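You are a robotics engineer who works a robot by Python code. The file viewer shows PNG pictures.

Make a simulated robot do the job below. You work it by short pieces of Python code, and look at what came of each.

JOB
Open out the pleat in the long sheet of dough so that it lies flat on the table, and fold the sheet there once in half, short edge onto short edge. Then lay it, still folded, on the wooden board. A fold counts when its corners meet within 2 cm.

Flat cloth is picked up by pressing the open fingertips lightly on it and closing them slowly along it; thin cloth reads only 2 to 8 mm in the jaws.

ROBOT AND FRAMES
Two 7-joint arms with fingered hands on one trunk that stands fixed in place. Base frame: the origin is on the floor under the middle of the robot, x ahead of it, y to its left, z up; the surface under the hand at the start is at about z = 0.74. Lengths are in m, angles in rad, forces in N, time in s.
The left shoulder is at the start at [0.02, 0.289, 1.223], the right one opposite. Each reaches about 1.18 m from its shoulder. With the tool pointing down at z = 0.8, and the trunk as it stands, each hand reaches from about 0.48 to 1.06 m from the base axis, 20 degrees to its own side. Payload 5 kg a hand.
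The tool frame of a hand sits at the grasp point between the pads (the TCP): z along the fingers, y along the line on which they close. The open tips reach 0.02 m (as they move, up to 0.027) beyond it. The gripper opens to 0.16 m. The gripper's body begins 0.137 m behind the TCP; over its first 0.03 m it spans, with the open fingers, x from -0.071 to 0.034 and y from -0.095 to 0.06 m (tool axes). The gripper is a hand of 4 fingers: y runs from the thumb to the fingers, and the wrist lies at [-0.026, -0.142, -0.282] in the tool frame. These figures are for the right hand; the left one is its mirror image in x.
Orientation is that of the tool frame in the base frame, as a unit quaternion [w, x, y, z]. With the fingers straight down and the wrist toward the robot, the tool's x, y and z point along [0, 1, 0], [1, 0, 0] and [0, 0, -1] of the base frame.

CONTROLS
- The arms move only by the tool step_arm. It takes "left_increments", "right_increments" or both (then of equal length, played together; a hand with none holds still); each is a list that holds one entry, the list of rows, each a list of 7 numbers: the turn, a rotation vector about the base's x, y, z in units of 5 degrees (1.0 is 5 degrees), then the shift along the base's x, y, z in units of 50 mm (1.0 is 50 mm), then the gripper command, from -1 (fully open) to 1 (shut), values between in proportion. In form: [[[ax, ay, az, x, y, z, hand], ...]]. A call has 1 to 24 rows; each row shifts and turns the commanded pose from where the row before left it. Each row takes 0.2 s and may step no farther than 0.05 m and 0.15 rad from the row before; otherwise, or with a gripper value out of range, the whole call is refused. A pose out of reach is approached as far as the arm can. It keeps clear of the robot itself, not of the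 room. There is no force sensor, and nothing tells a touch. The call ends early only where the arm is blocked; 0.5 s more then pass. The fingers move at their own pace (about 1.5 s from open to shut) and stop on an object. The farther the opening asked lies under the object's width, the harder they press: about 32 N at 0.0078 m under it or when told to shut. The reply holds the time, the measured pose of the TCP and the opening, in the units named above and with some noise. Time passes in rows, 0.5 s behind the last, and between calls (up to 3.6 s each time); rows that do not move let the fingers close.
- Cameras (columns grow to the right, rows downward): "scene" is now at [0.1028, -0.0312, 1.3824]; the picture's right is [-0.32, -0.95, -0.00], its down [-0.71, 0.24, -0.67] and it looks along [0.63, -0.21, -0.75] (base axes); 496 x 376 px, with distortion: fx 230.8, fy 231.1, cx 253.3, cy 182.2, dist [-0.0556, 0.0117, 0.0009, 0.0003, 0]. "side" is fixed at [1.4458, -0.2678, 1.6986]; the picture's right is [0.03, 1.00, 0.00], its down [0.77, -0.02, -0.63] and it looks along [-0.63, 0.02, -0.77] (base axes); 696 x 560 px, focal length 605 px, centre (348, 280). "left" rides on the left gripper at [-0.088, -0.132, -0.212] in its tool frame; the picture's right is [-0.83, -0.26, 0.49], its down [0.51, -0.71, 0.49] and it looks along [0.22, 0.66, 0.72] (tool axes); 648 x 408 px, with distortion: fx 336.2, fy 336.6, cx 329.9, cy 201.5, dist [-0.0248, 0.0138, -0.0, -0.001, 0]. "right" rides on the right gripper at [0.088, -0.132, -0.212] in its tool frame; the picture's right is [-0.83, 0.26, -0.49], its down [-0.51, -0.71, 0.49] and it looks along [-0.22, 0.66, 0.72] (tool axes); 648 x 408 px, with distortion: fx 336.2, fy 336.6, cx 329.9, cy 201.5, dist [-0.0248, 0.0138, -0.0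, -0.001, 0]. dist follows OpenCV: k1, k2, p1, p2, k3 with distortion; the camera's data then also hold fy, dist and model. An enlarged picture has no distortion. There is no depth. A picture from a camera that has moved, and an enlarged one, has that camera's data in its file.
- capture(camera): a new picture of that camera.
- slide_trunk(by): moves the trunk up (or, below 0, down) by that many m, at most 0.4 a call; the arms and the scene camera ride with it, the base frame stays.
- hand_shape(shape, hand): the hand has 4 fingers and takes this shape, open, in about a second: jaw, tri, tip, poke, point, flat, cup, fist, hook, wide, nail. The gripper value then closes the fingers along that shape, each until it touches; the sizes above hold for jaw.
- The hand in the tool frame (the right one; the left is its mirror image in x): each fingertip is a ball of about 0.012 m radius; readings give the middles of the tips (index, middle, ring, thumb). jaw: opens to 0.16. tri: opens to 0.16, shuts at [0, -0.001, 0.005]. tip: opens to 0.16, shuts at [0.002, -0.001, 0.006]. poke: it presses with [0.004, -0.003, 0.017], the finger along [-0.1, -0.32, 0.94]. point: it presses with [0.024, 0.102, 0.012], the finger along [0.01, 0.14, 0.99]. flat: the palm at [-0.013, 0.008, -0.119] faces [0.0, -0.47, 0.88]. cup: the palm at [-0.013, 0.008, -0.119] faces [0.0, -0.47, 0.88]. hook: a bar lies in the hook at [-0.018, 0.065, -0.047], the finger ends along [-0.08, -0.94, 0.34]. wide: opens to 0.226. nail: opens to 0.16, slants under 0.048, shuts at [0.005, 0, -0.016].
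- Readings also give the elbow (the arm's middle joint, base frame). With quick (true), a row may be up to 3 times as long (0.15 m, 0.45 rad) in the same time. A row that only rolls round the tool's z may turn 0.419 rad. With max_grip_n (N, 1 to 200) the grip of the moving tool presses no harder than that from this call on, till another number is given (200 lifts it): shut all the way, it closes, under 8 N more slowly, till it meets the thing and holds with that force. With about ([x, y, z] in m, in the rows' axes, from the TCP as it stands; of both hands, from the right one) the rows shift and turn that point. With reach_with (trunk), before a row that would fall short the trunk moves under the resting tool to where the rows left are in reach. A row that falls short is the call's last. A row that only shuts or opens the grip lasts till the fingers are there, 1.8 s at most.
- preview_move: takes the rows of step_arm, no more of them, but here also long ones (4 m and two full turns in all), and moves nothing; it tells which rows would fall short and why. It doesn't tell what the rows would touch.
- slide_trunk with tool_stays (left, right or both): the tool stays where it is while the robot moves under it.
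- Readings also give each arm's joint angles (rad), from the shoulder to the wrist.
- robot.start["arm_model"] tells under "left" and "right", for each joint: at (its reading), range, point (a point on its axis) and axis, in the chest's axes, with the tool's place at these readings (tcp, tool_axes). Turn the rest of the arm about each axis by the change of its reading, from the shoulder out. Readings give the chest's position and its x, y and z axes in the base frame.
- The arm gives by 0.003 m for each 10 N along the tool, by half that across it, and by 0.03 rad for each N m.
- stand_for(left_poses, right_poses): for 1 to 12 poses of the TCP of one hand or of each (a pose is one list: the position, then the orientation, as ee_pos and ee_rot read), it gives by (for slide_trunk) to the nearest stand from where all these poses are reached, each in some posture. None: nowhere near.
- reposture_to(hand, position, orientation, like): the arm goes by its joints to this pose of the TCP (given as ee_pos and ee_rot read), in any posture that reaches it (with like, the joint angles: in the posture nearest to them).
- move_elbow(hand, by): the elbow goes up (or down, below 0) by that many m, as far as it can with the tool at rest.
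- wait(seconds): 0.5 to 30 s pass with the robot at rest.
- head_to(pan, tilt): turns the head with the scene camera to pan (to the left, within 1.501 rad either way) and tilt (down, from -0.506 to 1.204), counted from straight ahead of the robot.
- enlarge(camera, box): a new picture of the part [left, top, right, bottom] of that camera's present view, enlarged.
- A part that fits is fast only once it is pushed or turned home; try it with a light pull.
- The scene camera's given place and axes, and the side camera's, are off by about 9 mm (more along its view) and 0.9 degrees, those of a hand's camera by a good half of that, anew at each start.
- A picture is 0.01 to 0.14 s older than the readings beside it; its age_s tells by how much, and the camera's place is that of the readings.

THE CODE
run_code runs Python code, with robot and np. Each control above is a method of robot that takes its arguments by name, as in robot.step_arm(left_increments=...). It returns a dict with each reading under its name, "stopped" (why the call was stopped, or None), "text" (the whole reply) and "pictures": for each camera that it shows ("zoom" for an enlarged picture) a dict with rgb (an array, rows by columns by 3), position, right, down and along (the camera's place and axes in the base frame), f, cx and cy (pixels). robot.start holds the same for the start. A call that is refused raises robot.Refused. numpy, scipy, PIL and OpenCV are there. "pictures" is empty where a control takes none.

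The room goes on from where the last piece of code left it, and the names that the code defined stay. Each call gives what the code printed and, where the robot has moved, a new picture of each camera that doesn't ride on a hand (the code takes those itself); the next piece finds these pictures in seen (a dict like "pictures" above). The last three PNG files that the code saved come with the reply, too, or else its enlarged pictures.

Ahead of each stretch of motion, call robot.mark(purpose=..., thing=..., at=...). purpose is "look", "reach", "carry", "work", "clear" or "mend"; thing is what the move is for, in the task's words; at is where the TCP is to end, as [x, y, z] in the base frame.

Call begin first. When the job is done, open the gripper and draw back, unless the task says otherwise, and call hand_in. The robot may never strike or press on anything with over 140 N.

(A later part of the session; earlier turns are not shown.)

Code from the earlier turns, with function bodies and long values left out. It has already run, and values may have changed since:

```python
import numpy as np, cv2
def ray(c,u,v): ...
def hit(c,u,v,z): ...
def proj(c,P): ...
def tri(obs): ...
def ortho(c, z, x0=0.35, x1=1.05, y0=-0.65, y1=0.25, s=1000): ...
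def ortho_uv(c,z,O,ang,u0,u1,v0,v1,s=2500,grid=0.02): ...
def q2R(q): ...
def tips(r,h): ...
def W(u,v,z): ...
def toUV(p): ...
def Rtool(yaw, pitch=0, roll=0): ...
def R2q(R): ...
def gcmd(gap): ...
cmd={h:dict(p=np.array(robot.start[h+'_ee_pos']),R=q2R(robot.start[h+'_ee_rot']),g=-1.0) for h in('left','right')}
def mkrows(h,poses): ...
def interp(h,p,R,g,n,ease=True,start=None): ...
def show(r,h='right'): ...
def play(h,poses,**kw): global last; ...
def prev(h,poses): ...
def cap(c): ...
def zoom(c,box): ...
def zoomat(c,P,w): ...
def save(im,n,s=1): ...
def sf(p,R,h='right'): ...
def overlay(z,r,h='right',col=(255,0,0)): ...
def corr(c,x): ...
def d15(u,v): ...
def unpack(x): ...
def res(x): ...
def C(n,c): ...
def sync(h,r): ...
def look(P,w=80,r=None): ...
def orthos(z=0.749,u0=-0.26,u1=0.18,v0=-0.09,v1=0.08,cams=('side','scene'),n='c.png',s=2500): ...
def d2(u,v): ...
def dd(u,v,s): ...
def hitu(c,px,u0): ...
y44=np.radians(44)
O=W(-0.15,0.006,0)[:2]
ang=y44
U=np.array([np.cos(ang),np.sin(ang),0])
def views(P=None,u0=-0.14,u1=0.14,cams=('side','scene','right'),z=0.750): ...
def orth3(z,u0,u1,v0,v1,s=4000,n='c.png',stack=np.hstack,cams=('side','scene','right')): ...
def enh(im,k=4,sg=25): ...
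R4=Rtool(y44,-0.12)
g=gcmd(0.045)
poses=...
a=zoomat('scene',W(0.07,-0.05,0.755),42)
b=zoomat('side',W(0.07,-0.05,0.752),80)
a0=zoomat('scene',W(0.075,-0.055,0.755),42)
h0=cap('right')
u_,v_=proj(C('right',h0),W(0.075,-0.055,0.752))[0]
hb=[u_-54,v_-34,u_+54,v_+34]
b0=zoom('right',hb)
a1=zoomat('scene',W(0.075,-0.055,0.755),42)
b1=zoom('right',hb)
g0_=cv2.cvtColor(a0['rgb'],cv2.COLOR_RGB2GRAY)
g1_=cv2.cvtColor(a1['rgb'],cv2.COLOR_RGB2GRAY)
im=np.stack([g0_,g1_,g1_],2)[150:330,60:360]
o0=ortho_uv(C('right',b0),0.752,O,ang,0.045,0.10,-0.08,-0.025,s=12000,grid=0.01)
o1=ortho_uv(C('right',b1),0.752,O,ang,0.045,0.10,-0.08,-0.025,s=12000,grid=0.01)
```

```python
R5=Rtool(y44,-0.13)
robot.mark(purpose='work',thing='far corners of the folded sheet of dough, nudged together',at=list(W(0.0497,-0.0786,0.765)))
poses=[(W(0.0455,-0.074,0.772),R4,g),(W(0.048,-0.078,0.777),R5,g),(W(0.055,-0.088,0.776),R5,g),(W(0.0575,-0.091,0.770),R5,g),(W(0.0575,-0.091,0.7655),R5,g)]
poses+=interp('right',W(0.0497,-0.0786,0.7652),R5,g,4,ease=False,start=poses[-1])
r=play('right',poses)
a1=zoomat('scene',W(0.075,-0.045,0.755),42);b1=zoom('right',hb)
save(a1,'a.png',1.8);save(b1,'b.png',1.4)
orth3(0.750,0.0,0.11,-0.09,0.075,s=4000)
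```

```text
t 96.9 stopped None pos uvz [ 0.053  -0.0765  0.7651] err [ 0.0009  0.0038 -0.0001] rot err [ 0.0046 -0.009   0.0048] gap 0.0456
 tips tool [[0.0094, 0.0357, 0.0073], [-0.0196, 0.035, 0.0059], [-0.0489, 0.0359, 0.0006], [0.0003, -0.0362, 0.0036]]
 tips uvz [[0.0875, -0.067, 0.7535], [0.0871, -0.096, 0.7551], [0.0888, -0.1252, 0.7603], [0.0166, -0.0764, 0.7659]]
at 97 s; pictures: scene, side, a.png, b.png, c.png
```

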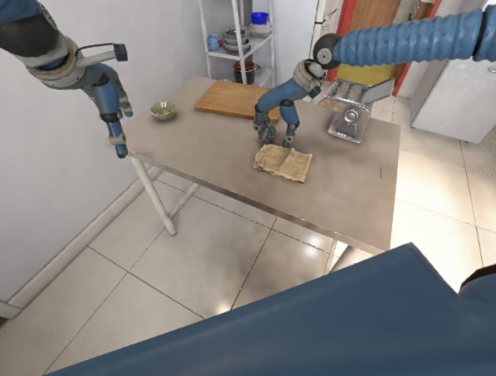

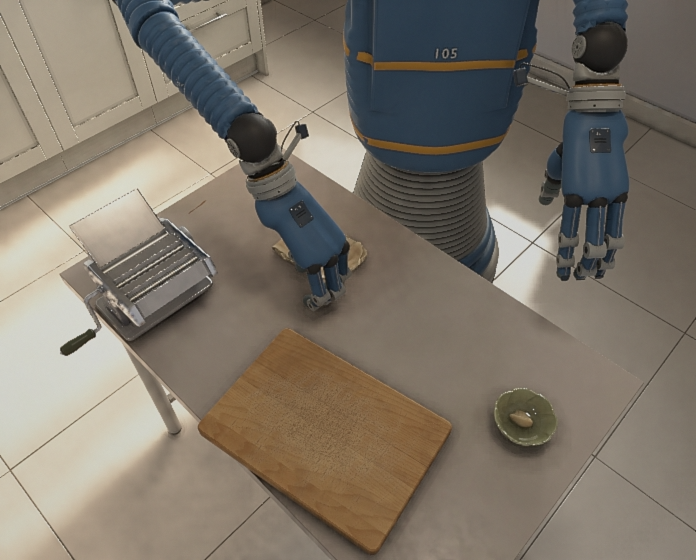

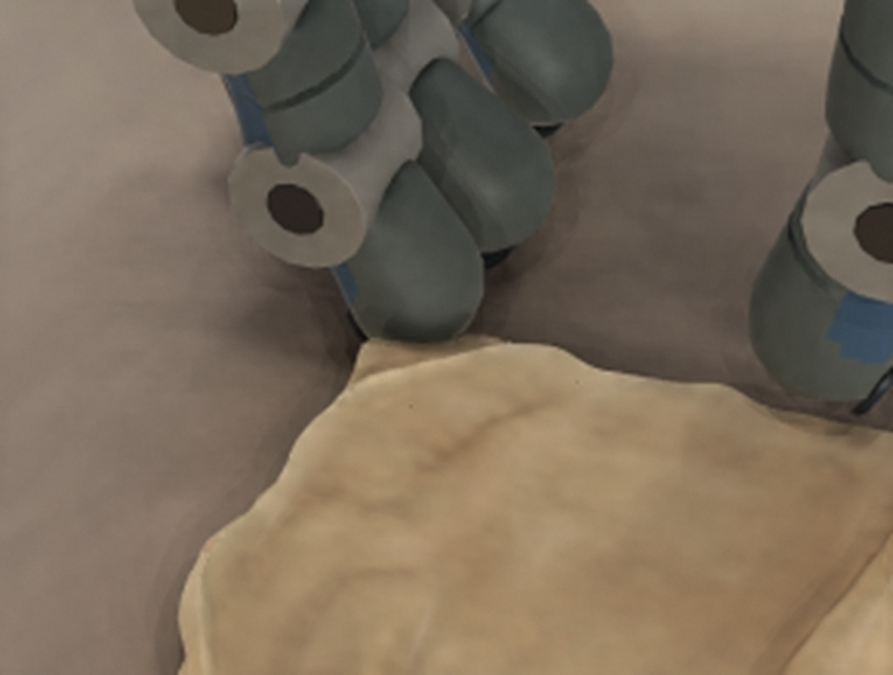

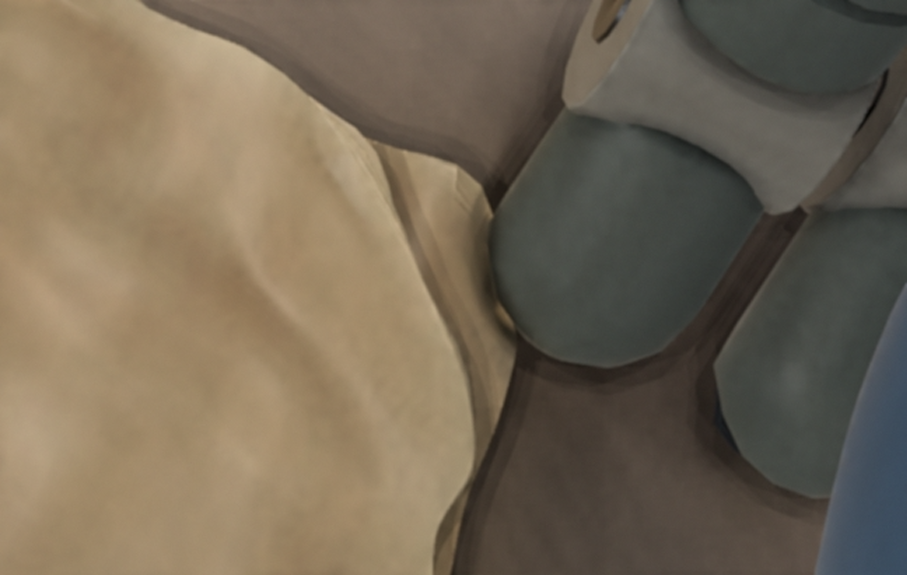

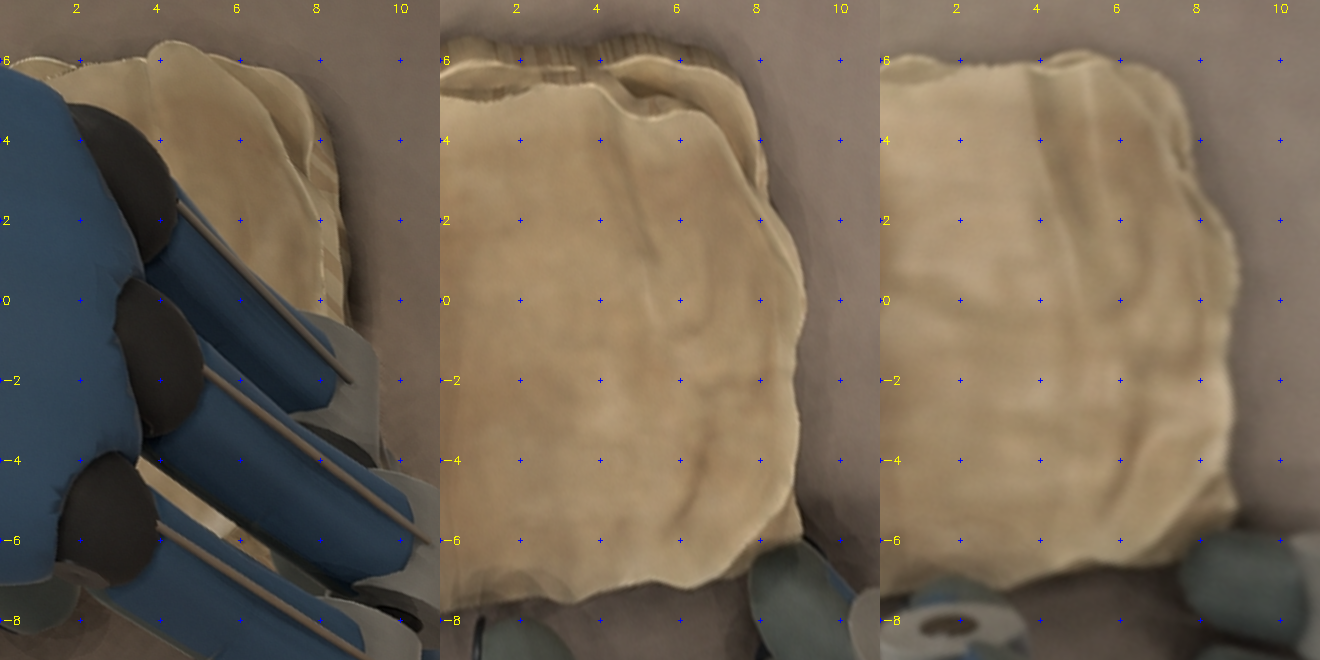

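```python
r=play('right',[(W(0.0485,-0.077,0.7655),R5,g),(W(0.047,-0.075,0.766),R5,g)])
Rc=Rtool(np.radians(47),0.04)
robot.mark(purpose='reach',thing='fold of the sheet of dough',at=list(W(-0.07,-0.014,0.762)))
poses=[(W(0.049,-0.078,0.770),R5,g),(W(0.052,-0.082,0.782),R5,g),(W(0.047,-0.078,0.798),R4,g),(W(0.025,-0.064,0.81),Rtool(np.radians(45),-0.08),g),(W(-0.01,-0.045,0.813),Rtool(np.radians(46),-0.03),g),(W(-0.043,-0.027,0.81),Rtool(np.radians(47),0.01),g),(W(-0.063,-0.016,0.803),Rc,g),(W(-0.068,-0.014,0.798),Rc,g)]
r=play('right',poses)
a=zoomat('scene',W(0.0,-0.01,0.755),85);save(a,'a.png',2)
b=zoomat('side',W(0.045,-0.015,0.752),90);save(b,'b.png',1.4)
orth3(0.750,-0.13,0.11,-0.09,0.075,s=3400,stack=np.vstack)
```

```text
t 97.9 stopped None pos uvz [ 0.0482 -0.074   0.7648] err [ 0.0002  0.0016 -0.0012] rot err [ 0.0035 -0.0064  0.0048] gap 0.0457
 tips tool [[0.0108, 0.0352, 0.0071], [-0.0196, 0.035, 0.0059], [-0.0489, 0.0359, 0.0006], [0.0003, -0.0362, 0.0036]]
 tips uvz [[0.0822, -0.063, 0.7534], [0.0823, -0.0934, 0.7547], [0.084, -0.1227, 0.7599], [0.0118, -0.0738, 0.7657]]
t 100.2 stopped None pos uvz [-0.0667 -0.0116  0.7965] err [-0.0007  0.0026 -0.0015] rot err [ 0.0024 -0.0068  0.0032] gap 0.0452
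 tips tool [[0.0108, 0.0352, 0.0071], [-0.0196, 0.035, 0.0059], [-0.0489, 0.0359, 0.0006], [0.0003, -0.0362, 0.0036]]
 tips uvz [[-0.0319, 0.0011, 0.791], [-0.0305, -0.0292, 0.7923], [-0.0282, -0.0584, 0.7977], [-0.1027, -0.0133, 0.7912]]
at 100 s; pictures: scene, side, a.png, b.png, c.png
```

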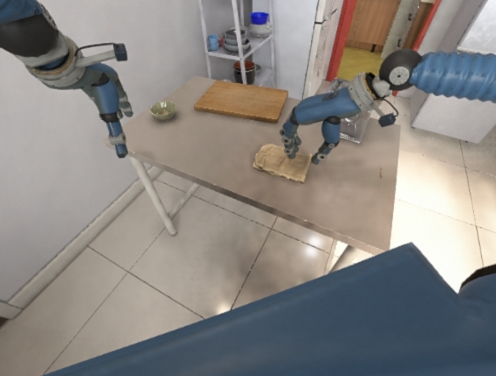

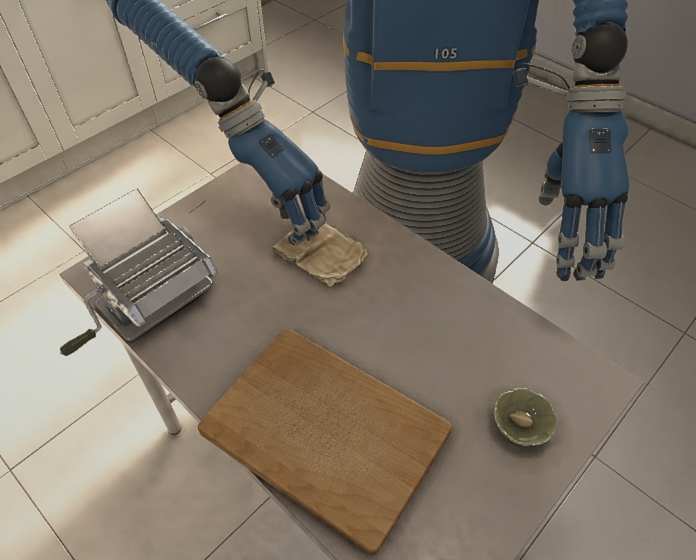

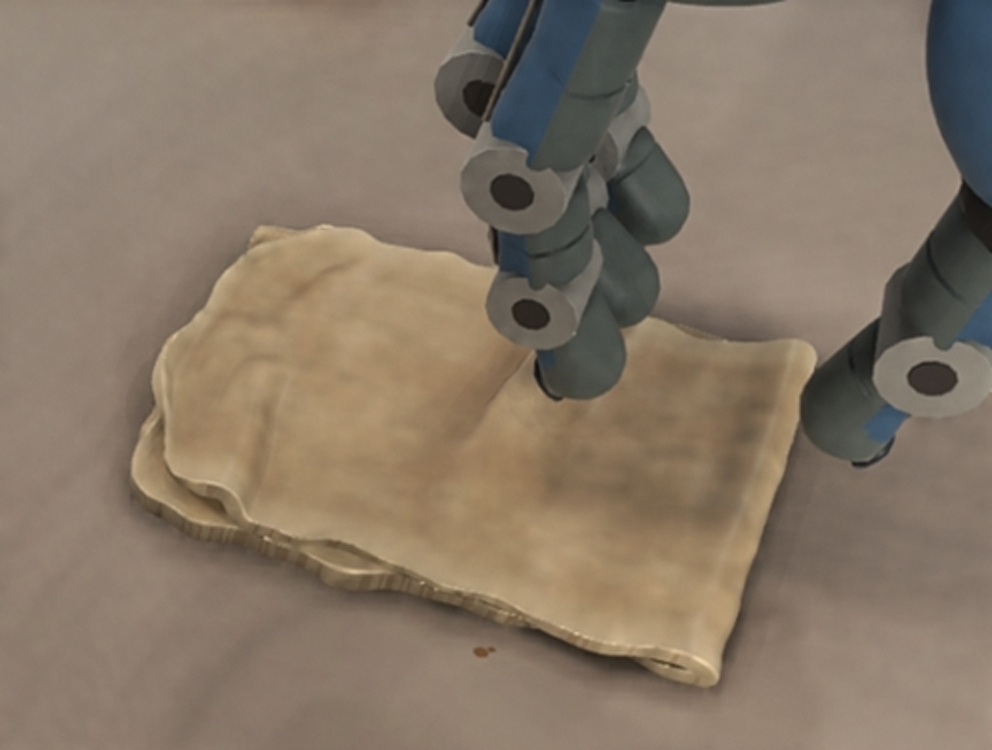

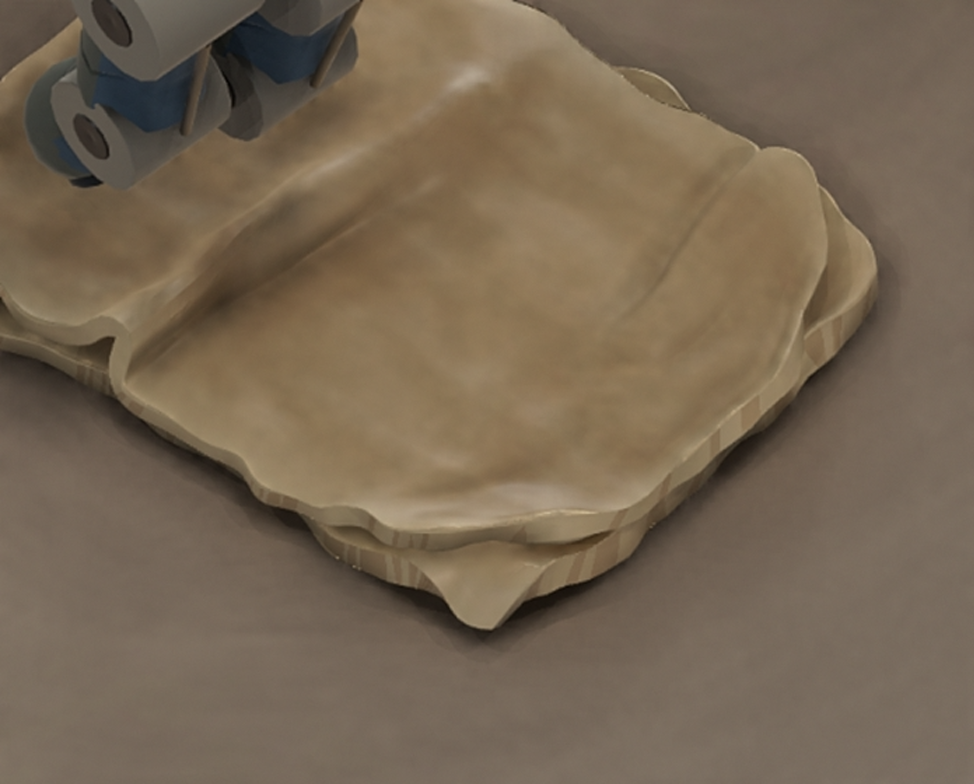

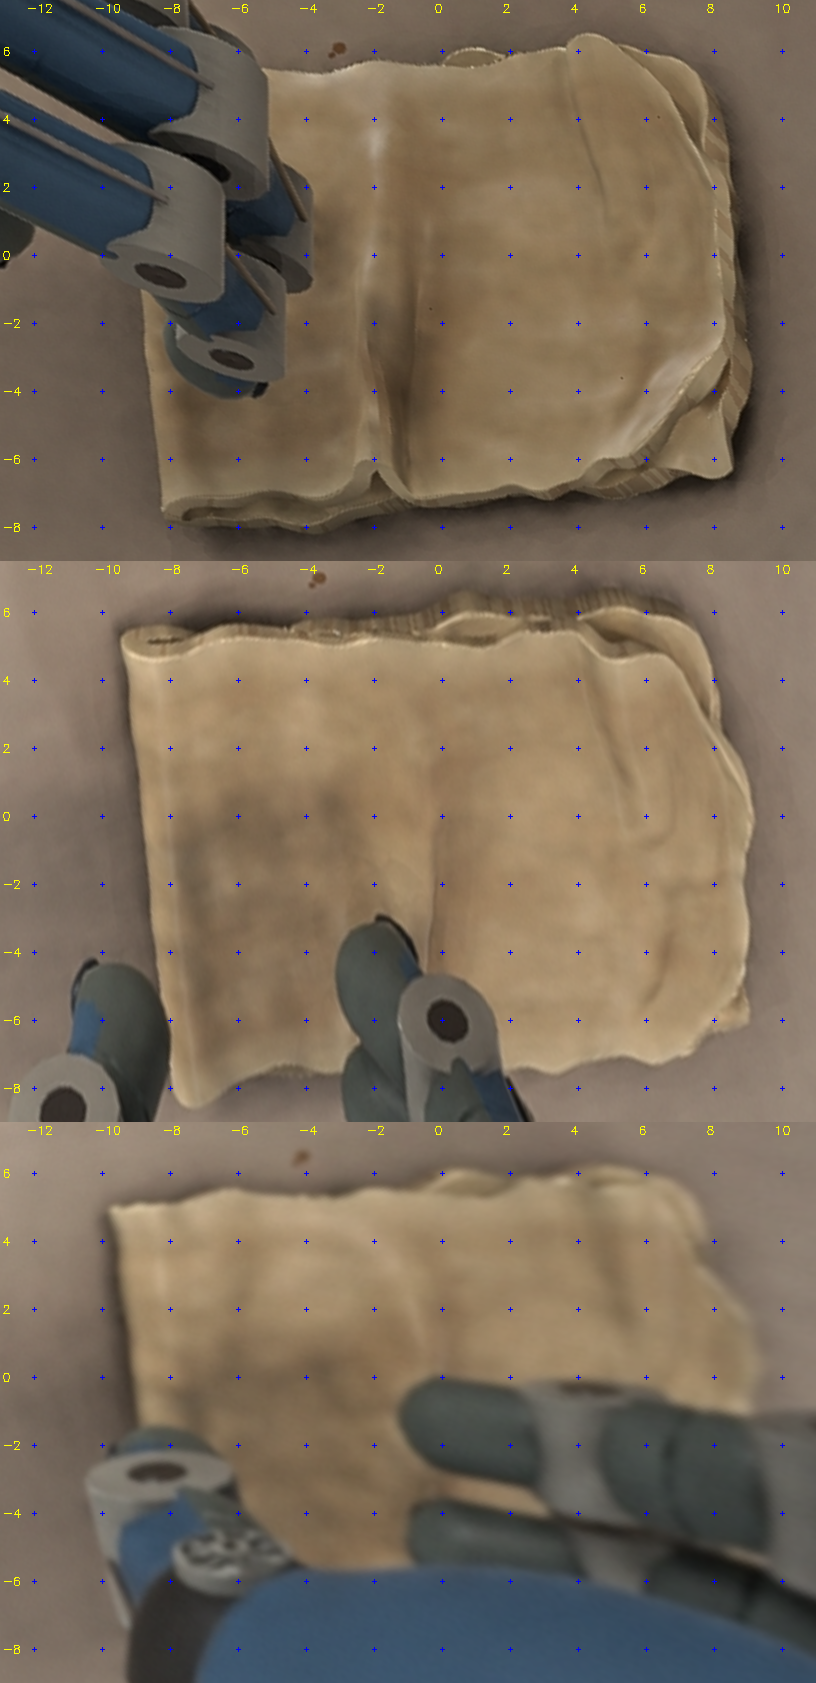

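```python
Rw=Rtool(np.radians(46),0.01);g=gcmd(0.019)
robot.mark(purpose='mend',thing='wave in the upper half of the sheet of dough',at=list(W(-0.015,-0.041,0.7645)))
poses=[(W(-0.056,-0.021,0.799),Rc,gcmd(0.036)),(W(-0.035,-0.033,0.796),Rw,gcmd(0.026)),(W(-0.019,-0.040,0.788),Rw,g),(W(-0.015,-0.041,0.778),Rw,g),(W(-0.015,-0.041,0.769),Rw,g),(W(-0.015,-0.041,0.7645),Rw,g)]
r=play('right',poses)
a=zoomat('scene',W(-0.015,-0.03,0.76),55);save(a,'a.png',1.6)
poses=interp('right',W(-0.015,-0.041,0.7635),Rw,1.0,5,ease=False);poses+=[poses[-1]]*2
poses+=[(W(-0.015,-0.041,z),Rw,1.0) for z in (0.765,0.7665,0.768,0.771,0.777,0.785,0.795)]
r=play('right',poses,max_grip_n=25)
b=zoomat('scene',W(-0.005,-0.02,0.77),80);save(b,'b.png',1.8)
c=zoomat('side',W(-0.005,-0.03,0.765),125);save(c,'c.png',1.3)
```

```text
t 102.0 stopped None pos uvz [-0.0133 -0.0379  0.7662] err [-0.0009  0.0034  0.0017] rot err [ 0.0009 -0.005   0.0036] gap 0.0175
 tips tool [[0.0106, 0.0194, 0.0058], [-0.019, 0.0198, 0.0067], [-0.0491, 0.0224, -0.0002], [-0.0004, -0.0236, 0.0054]]
 tips uvz [[0.0058, -0.0266, 0.7606], [0.0073, -0.0562, 0.7598], [0.011, -0.0861, 0.7669], [-0.0368, -0.0392, 0.7605]]
t 105.3 stopped None pos uvz [-0.0137 -0.0371  0.7925] err [-0.0018  0.0037 -0.0025] rot err [ 0.0006 -0.0005  0.0036] gap 0.0069
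 tips tool [[0.011, 0.0157, 0.0058], [-0.0195, 0.0109, 0.0035], [-0.0495, 0.0112, -0.0003], [0.0019, -0.0087, 0.0018]]
 tips uvz [[0.0016, -0.0255, 0.7869], [-0.0021, -0.0561, 0.7891], [-0.0007, -0.0861, 0.7929], [-0.0225, -0.0355, 0.7906]]
at 105 s; pictures: scene, side, a.png, b.png, c.png
```

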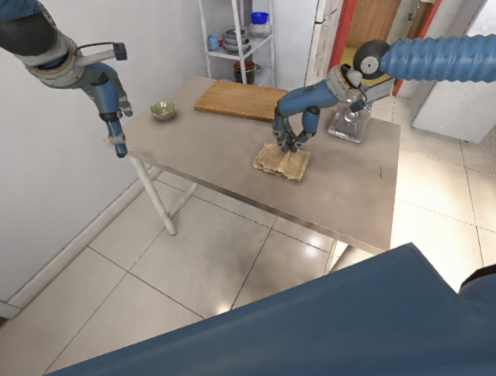

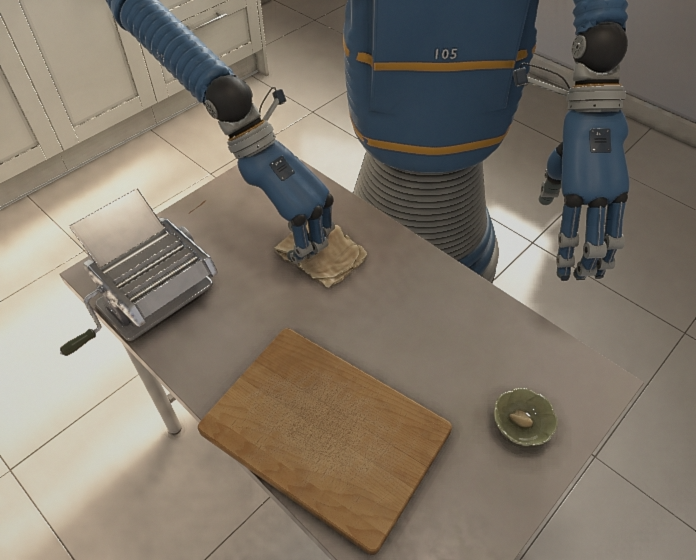

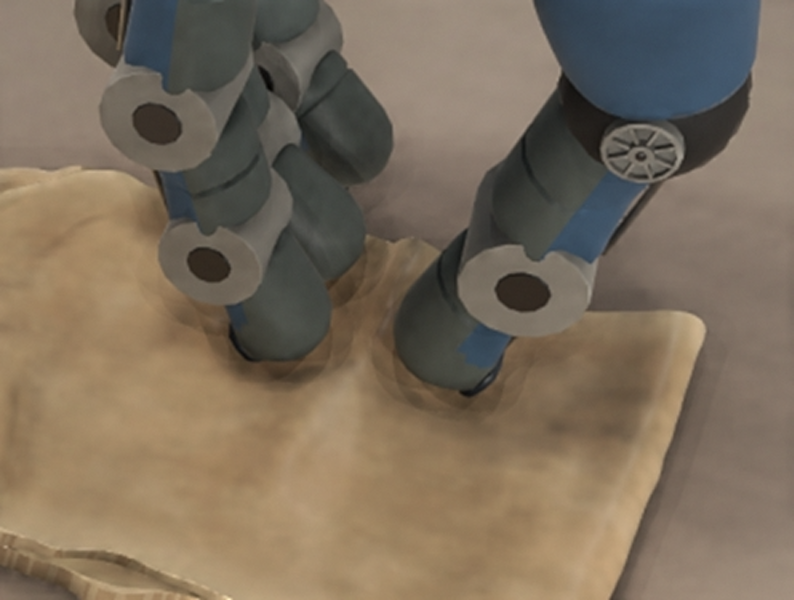

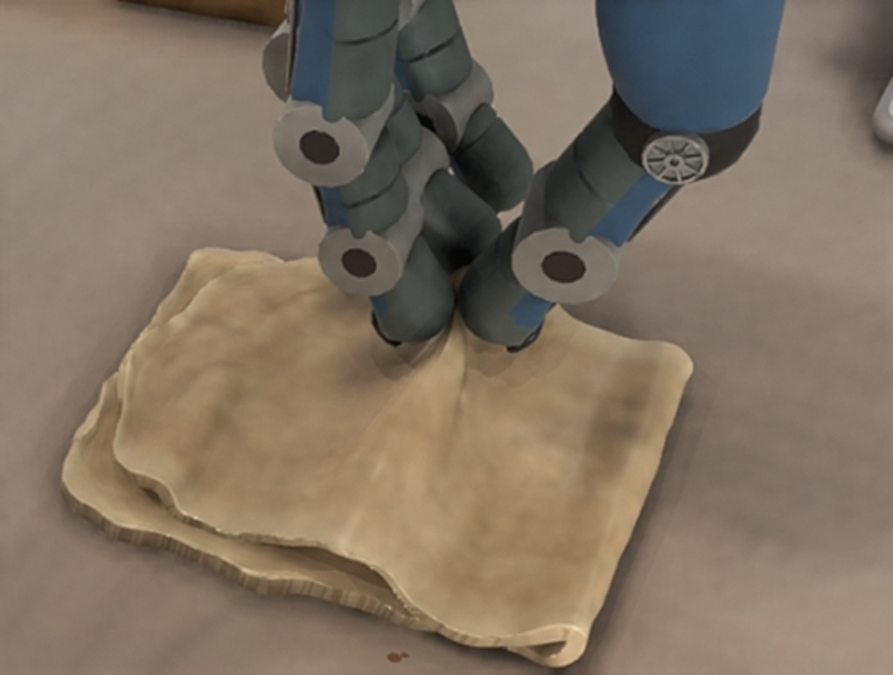

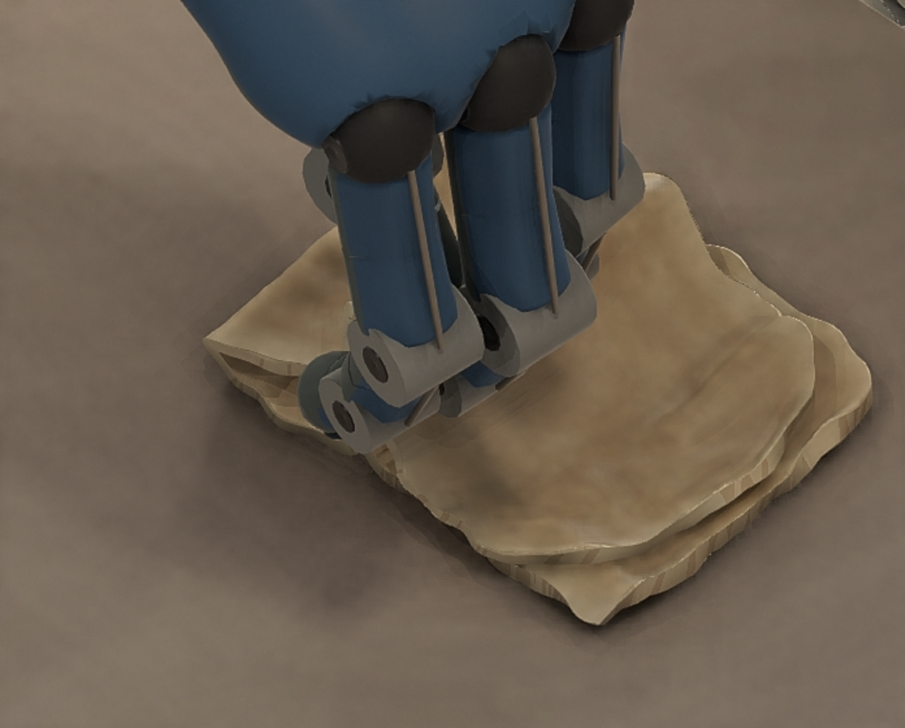

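```python
print(cmd)
views()
```

```text
{'left': {'p': array([0.6967, 0.1368, 0.9016]), 'R': array([[-0.0028,  1.    , -0.0014],
       [ 1.    ,  0.0028,  0.0014],
       [ 0.0014, -0.0014, -1.    ]]), 'g': -1.0}, 'right': {'p': array([ 0.6026, -0.3361,  0.795 ]), 'R': array([[-0.7193,  0.6946,  0.0069],
       [ 0.6947,  0.7193,  0.0072],
       [ 0.    ,  0.01  , -1.    ]]), 'g': 1.0}}
at 105 s; pictures: a.png, b.png, c.png
```

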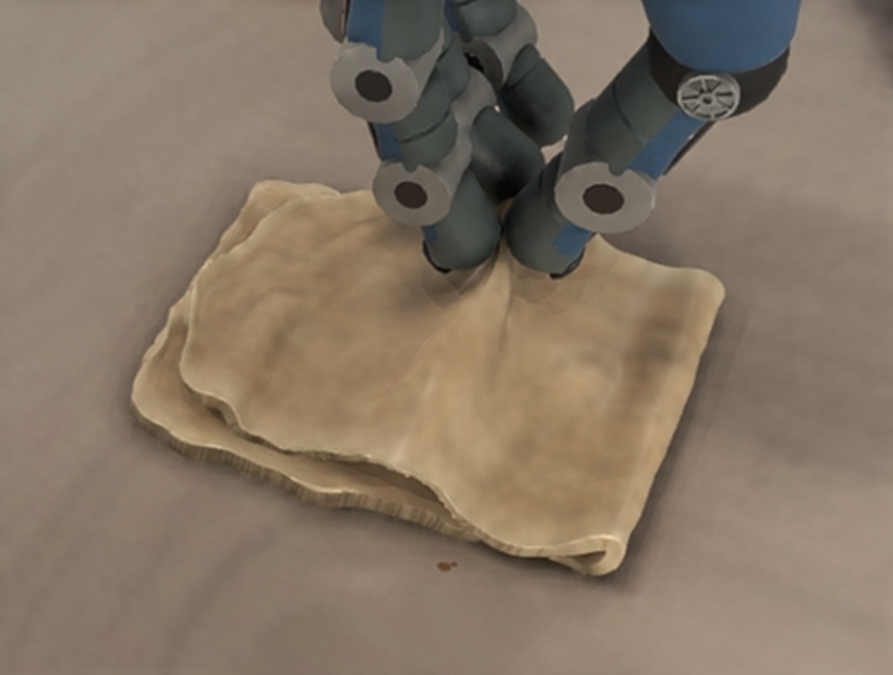

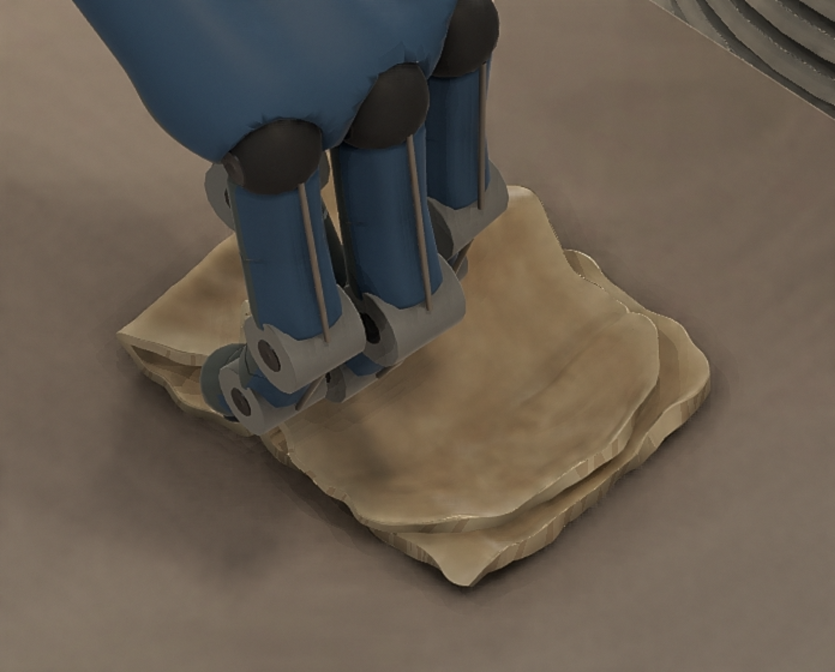

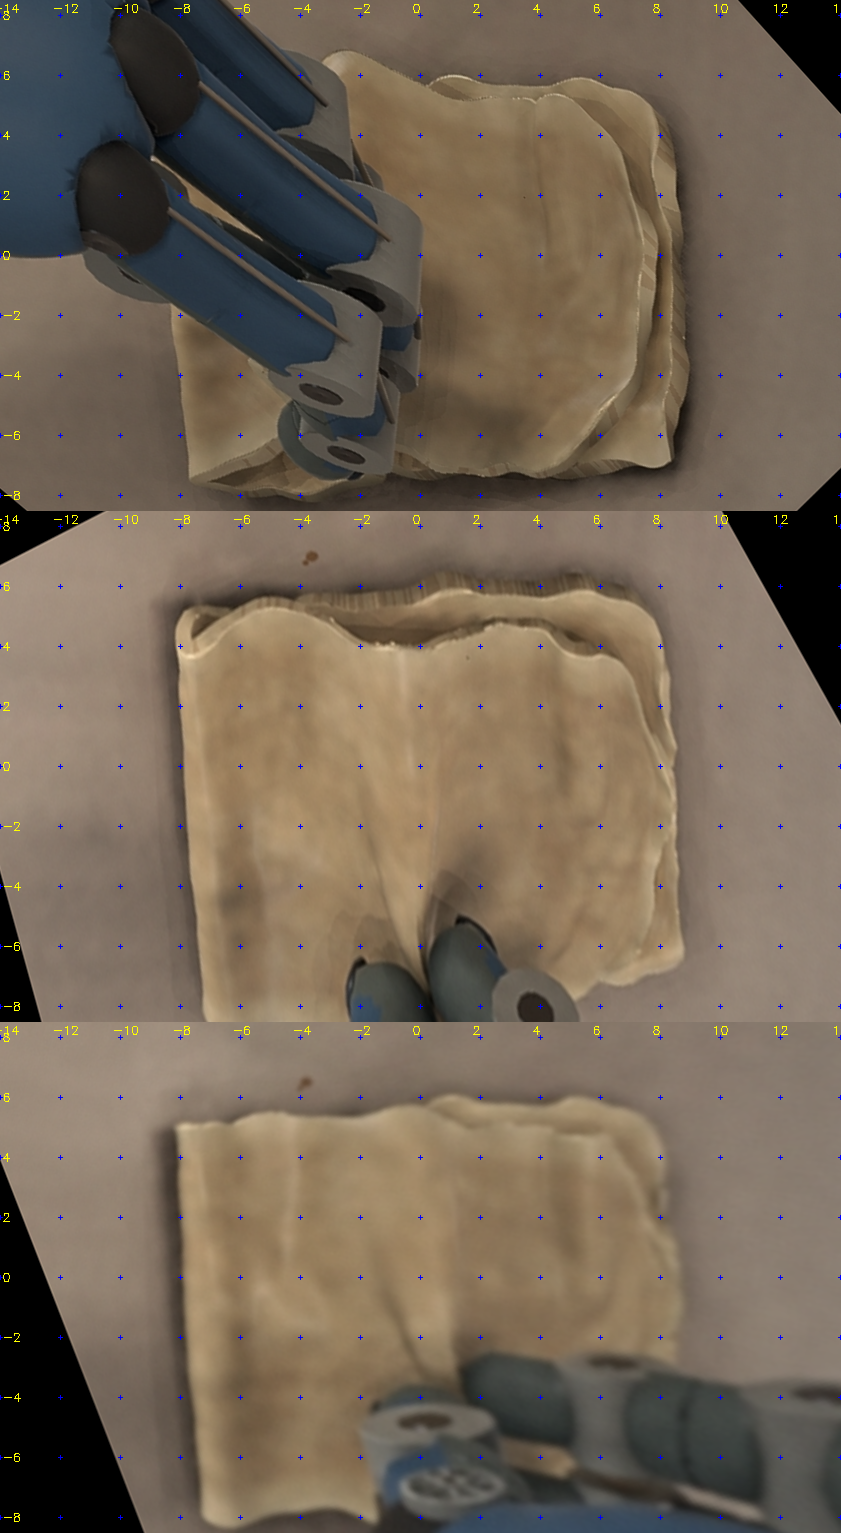

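```python
Rw=cmd['right']['R']
robot.mark(purpose='mend',thing='upper half of the dough sheet',at=list(W(0.005,-0.038,0.875)))
r=play('right',interp('right',W(0.005,-0.038,0.875),Rw,1.0,7))
P=W(0.01,-0.005,0.80)
save(zoomat('scene',P,120),'a.png',1.8);save(zoomat('side',P,170),'b.png',1.2);save(cap('right'),'c.png',1.4)
```

```text
t 107.1 stopped None pos uvz [ 0.005  -0.0348  0.8732] err [-0.0022  0.0023 -0.0018] rot err [ 0.0006 -0.0005  0.0036] gap 0.0068
 tips tool [[0.011, 0.0157, 0.0058], [-0.0195, 0.0109, 0.0035], [-0.0495, 0.0112, -0.0003], [0.0019, -0.0087, 0.0018]]
 tips uvz [[0.0204, -0.0232, 0.8676], [0.0167, -0.0538, 0.8698], [0.0181, -0.0838, 0.8736], [-0.0037, -0.0332, 0.8713]]
at 108 s; pictures: scene, side, a.png, b.png, c.png
```

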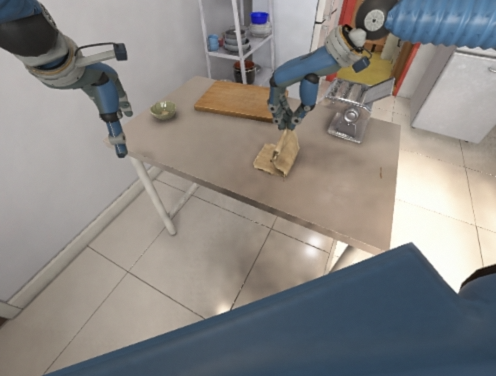

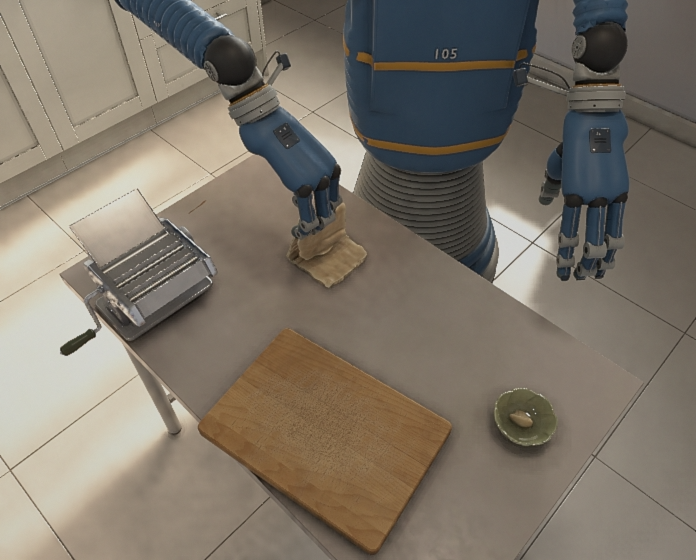

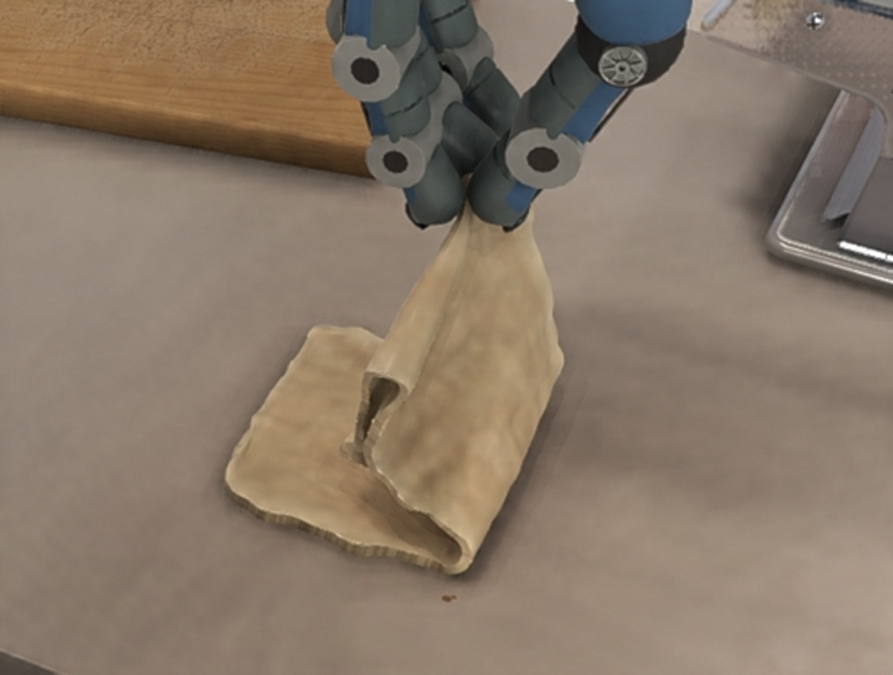

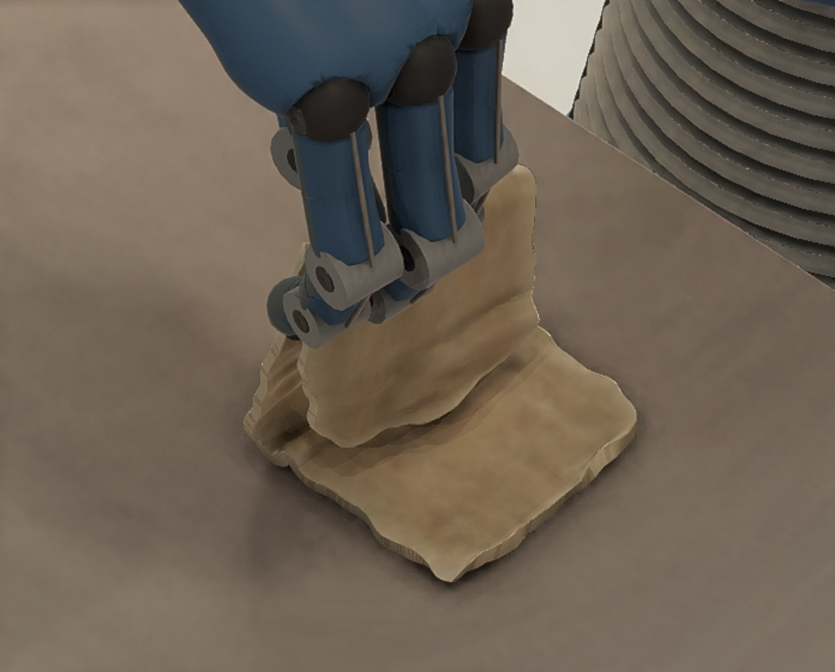

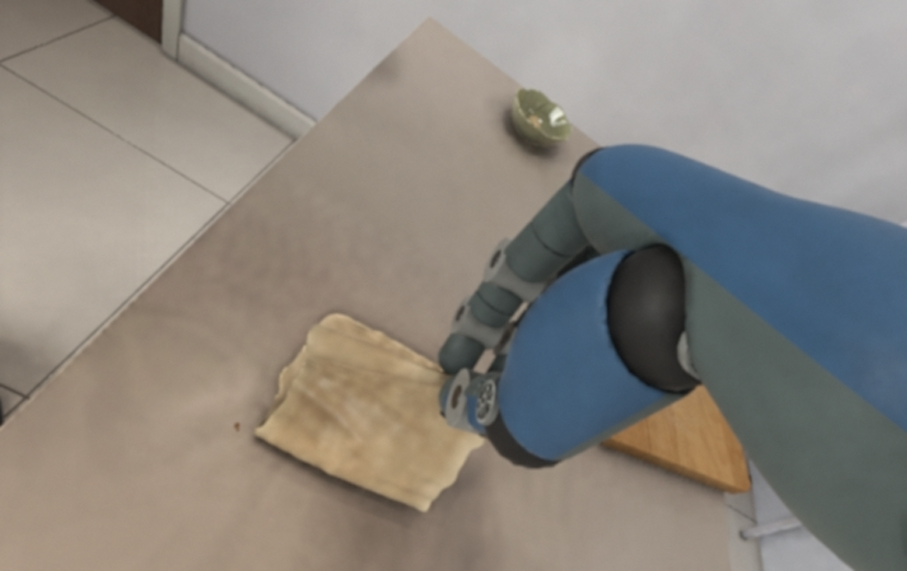

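```python
pa=zoomat('scene',P,120);pb=zoomat('side',P,170)
ca,cb=C('scene',pa),C('side',pb)
print(pa['rgb'].shape,pb['rgb'].shape)
```

```text
(375, 496, 3) (560, 696, 3)
at 109 s; pictures: 503_zoom.png, 505_zoom.png
```

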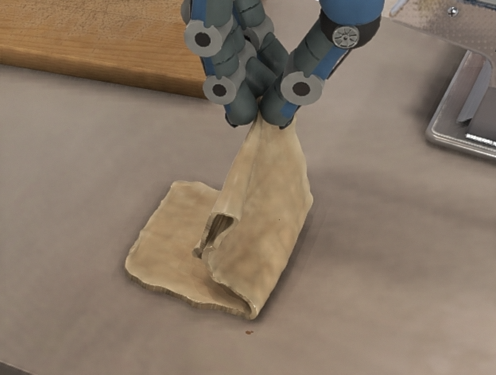

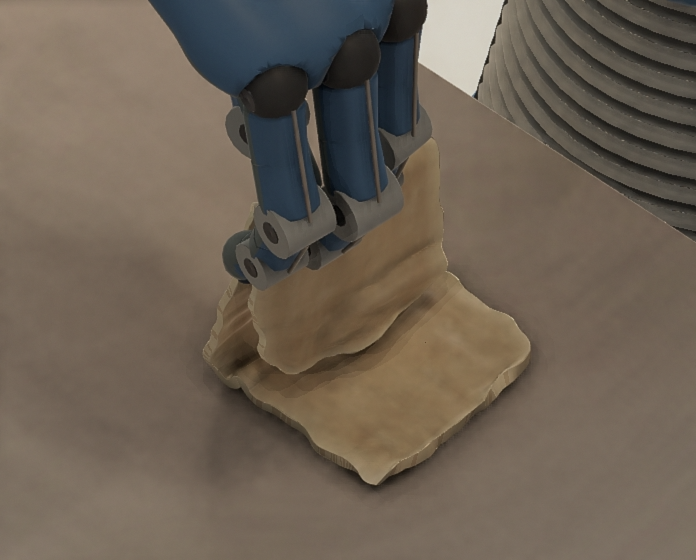

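```python
def T2(a,b,sa=1.8,sb=1.2):
    p,e=tri([(ca,*dd(*a,sa)),(cb,*dd(*b,sb))]);return np.round(toUV(p),4),e
print('ridge near',T2((385,378),(522,168)))
print('flap near corner',T2((345,450),(533,322)))
def H(c,uv,s,z): return np.round(toUV(hit(c,*dd(*uv,s),z)),4)
print('fold near',H(ca,(470,560),1.8,0.751),'fold far',H(cb,(246,425),1.2,0.752),H(ca,(562,365),1.8,0.752))
print('sq near',H(ca,(228,480),1.8,0.748),H(cb,(635,410),1.2,0.748),'sq far',H(cb,(450,578),1.2,0.746),H(ca,(315,328),1.8,0.748))
# flap lower outline assuming plane u=0.012
def Hu(c,uv,s,u):
    o,d=ray(c,*dd(*uv,s));t=(W(u,0,0)-o)@U/(d@U);return np.round(toUV(o+t*d),4)
for q in [(312,425),(350,445),(440,418),(480,380),(520,355),(533,322)]:
    print(q,Hu(cb,q,1.2,0.008),Hu(cb,q,1.2,0.016))
```

```text
ridge near (array([0.0033, 0.0567, 0.8438]), [0.0013, 0.0013])
flap near corner (array([0.0258, 0.0388, 0.7811]), [0.0003, 0.0003])
fold near [-0.0369  0.0463  0.751 ] fold far [-0.0393 -0.0711  0.752 ] [-0.0289 -0.0891  0.752 ]
sq near [0.077  0.0475 0.748 ] [0.0716 0.0545 0.748 ] sq far [ 0.0797 -0.0654  0.746 ] [ 0.0876 -0.0651  0.748 ]
(312, 425) [ 0.008  -0.073   0.7909] [ 0.016  -0.0794  0.8024]
(350, 445) [ 0.008  -0.0536  0.7625] [ 0.016  -0.0603  0.7744]
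(440, 418) [ 0.008  -0.0016  0.7378] [ 0.016  -0.0089  0.75  ]
(480, 380) [0.008  0.0231 0.7431] [0.016  0.0155 0.7552]
(520, 355) [0.008 0.048 0.74 ] [0.016  0.04   0.7521]
(533, 322) [0.008  0.0563 0.7549] [0.016  0.0482 0.7669]
at 109 s; pictures: none, as the robot has not moved
```

```python
Rw2=Rtool(np.radians(46),0.15)
robot.mark(purpose='mend',thing='upper half of the dough sheet',at=list(W(0.112,-0.034,0.876)))
ps=interp('right',W(0.112,-0.034,0.876),Rw2,1.0,8)
r=prev('right',ps)
if 'every row is in reach' in r['text']:
    r=play('right',ps)
P=W(0.07,-0.005,0.80)
pa=zoomat('scene',P,120);pb=zoomat('side',P,170)
ca,cb=C('scene',pa),C('side',pb)
save(pa,'a.png',1.8);save(pb,'b.png',1.2);save(cap('right'),'c.png',1.4)
```

```text
every row is in reach
right fingertips at the last pose, as now bent (base frame): [[0.691, -0.22, 0.871], [0.71, -0.246, 0.872], [0.73, -0.266, 0.876], [0.68, -0.245, 0.871]]
t 110.9 stopped None pos uvz [ 0.113  -0.0308  0.8738] err [-0.0015  0.003  -0.0022] rot err [-0.0033  0.0007  0.0102] gap 0.0065
 tips tool [[0.011, 0.0157, 0.0058], [-0.0195, 0.0109, 0.0035], [-0.0495, 0.0112, -0.0003], [0.0019, -0.0087, 0.0018]]
 tips uvz [[0.1289, -0.019, 0.8703], [0.1252, -0.0497, 0.872], [0.1263, -0.0797, 0.8758], [0.1046, -0.0292, 0.8707]]
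at 112 s; pictures: scene, side, a.png, b.png, c.png
```

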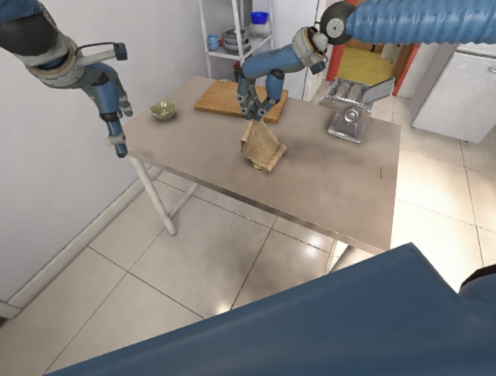

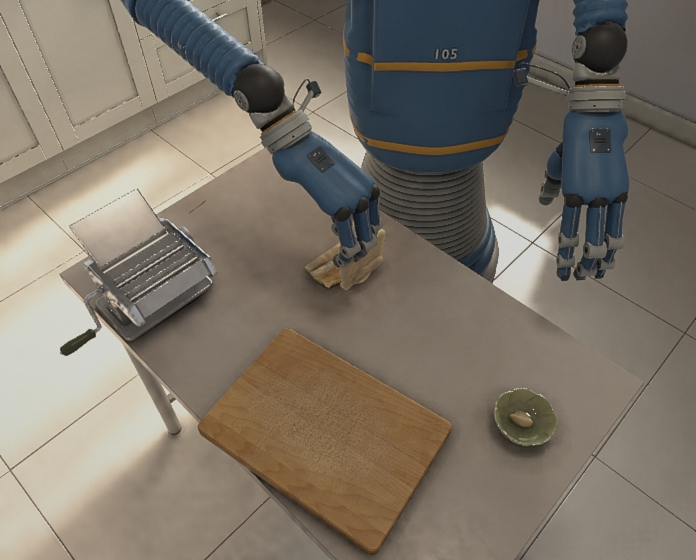

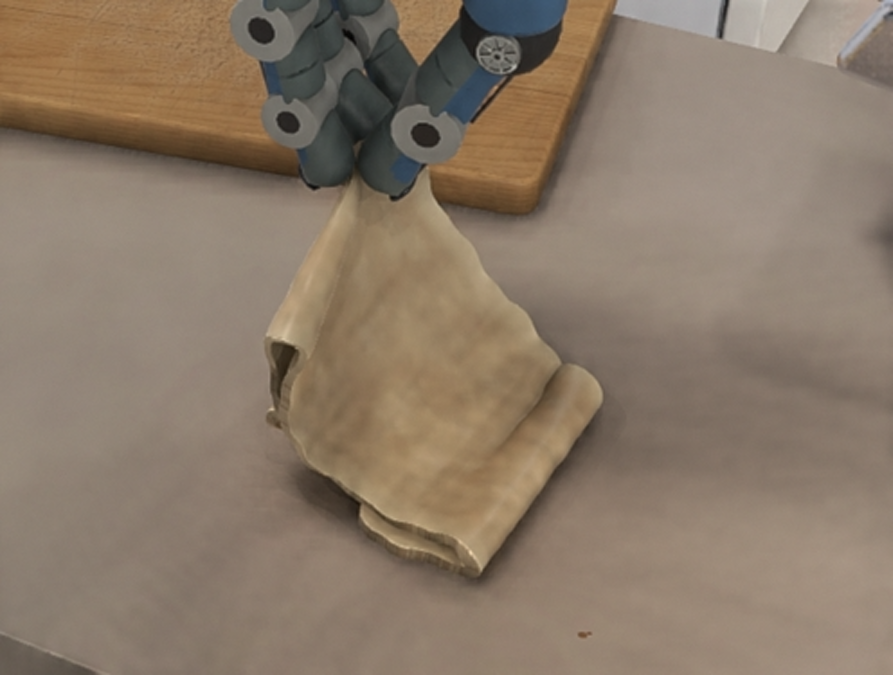

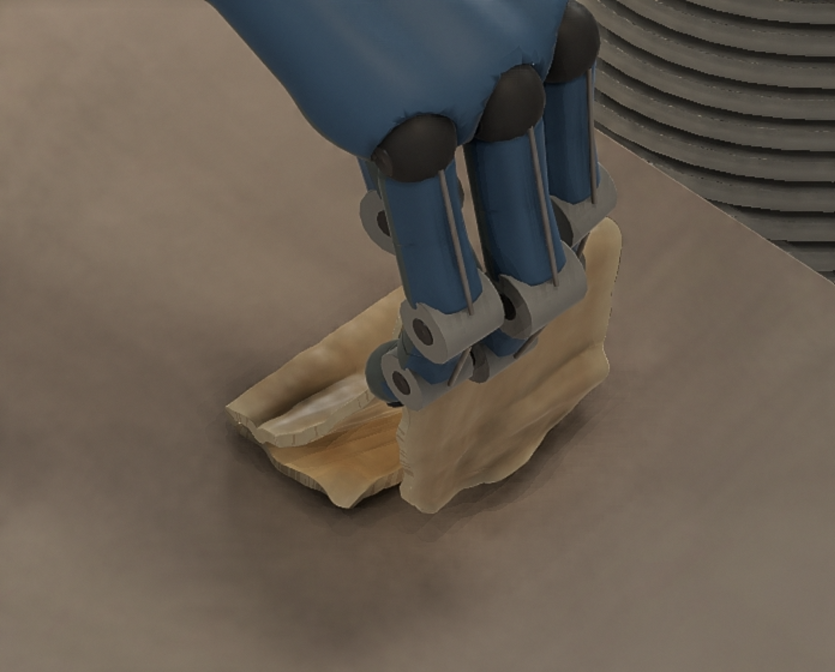

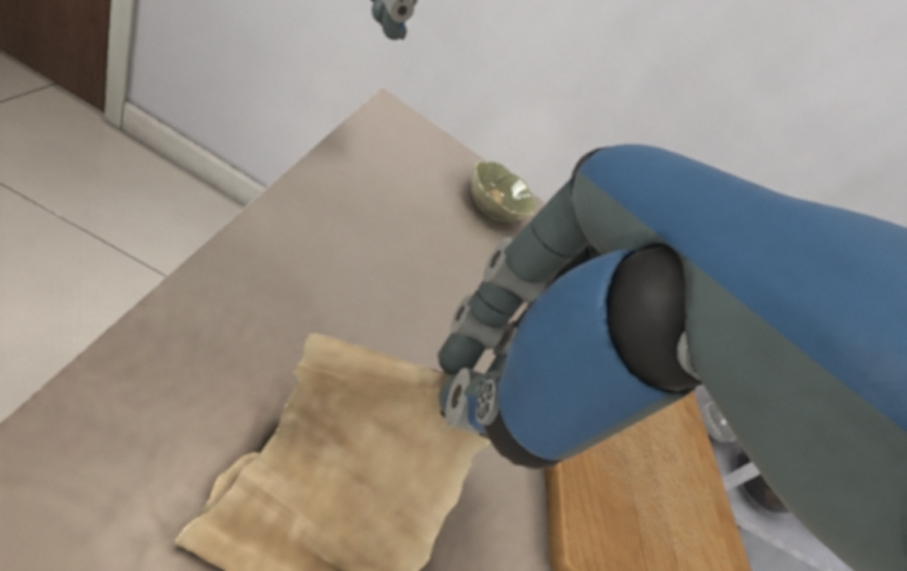

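```python
print('ridge near',T2((285,345),(610,220)))
print('flap near corner',T2((270,420),(607,372)))
print('fold near',H(ca,(482,568),1.8,0.751),'fold far',H(cb,(228,407),1.2,0.757),H(ca,(600,395),1.8,0.755))
print('sq near',H(ca,(360,515),1.8,0.748),'sq far',H(cb,(345,505),1.2,0.746))
for q in [(403,490),(425,512),(470,490),(520,468),(560,420),(607,372)]:
    print(q,Hu(cb,q,1.2,0.118),Hu(cb,q,1.2,0.126),Hu(cb,q,1.2,0.134))
```

```text
ridge near (array([0.1062, 0.0602, 0.8411]), [0.0004, 0.0004])
flap near corner (array([0.126 , 0.0412, 0.7791]), [0.0, 0.0])
fold near [0.016  0.0552 0.751 ] fold far [ 0.0131 -0.0697  0.757 ] [ 0.0121 -0.0685  0.755 ]
sq near [0.0783 0.0476 0.748 ] sq far [ 0.0793 -0.0661  0.746 ]
(403, 490) [ 0.118  -0.0702  0.7931] [ 0.126 -0.078  0.807] [ 0.134  -0.0858  0.8209]
(425, 512) [ 0.118  -0.058   0.7682] [ 0.126  -0.066   0.7824] [ 0.134  -0.074   0.7967]
(470, 490) [ 0.118  -0.0319  0.7591] [ 0.126  -0.0403  0.7735] [ 0.134  -0.0487  0.7879]
(520, 468) [ 0.118  -0.0018  0.7471] [ 0.126  -0.0106  0.7616] [ 0.134  -0.0195  0.7762]
(560, 420) [0.118  0.0222 0.7578] [0.126  0.013  0.7722] [0.134  0.0038 0.7866]
(607, 372) [0.118  0.0508 0.7648] [0.126  0.0412 0.7792] [0.134  0.0316 0.7935]
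at 112 s; pictures: none, as the robot has not moved
```

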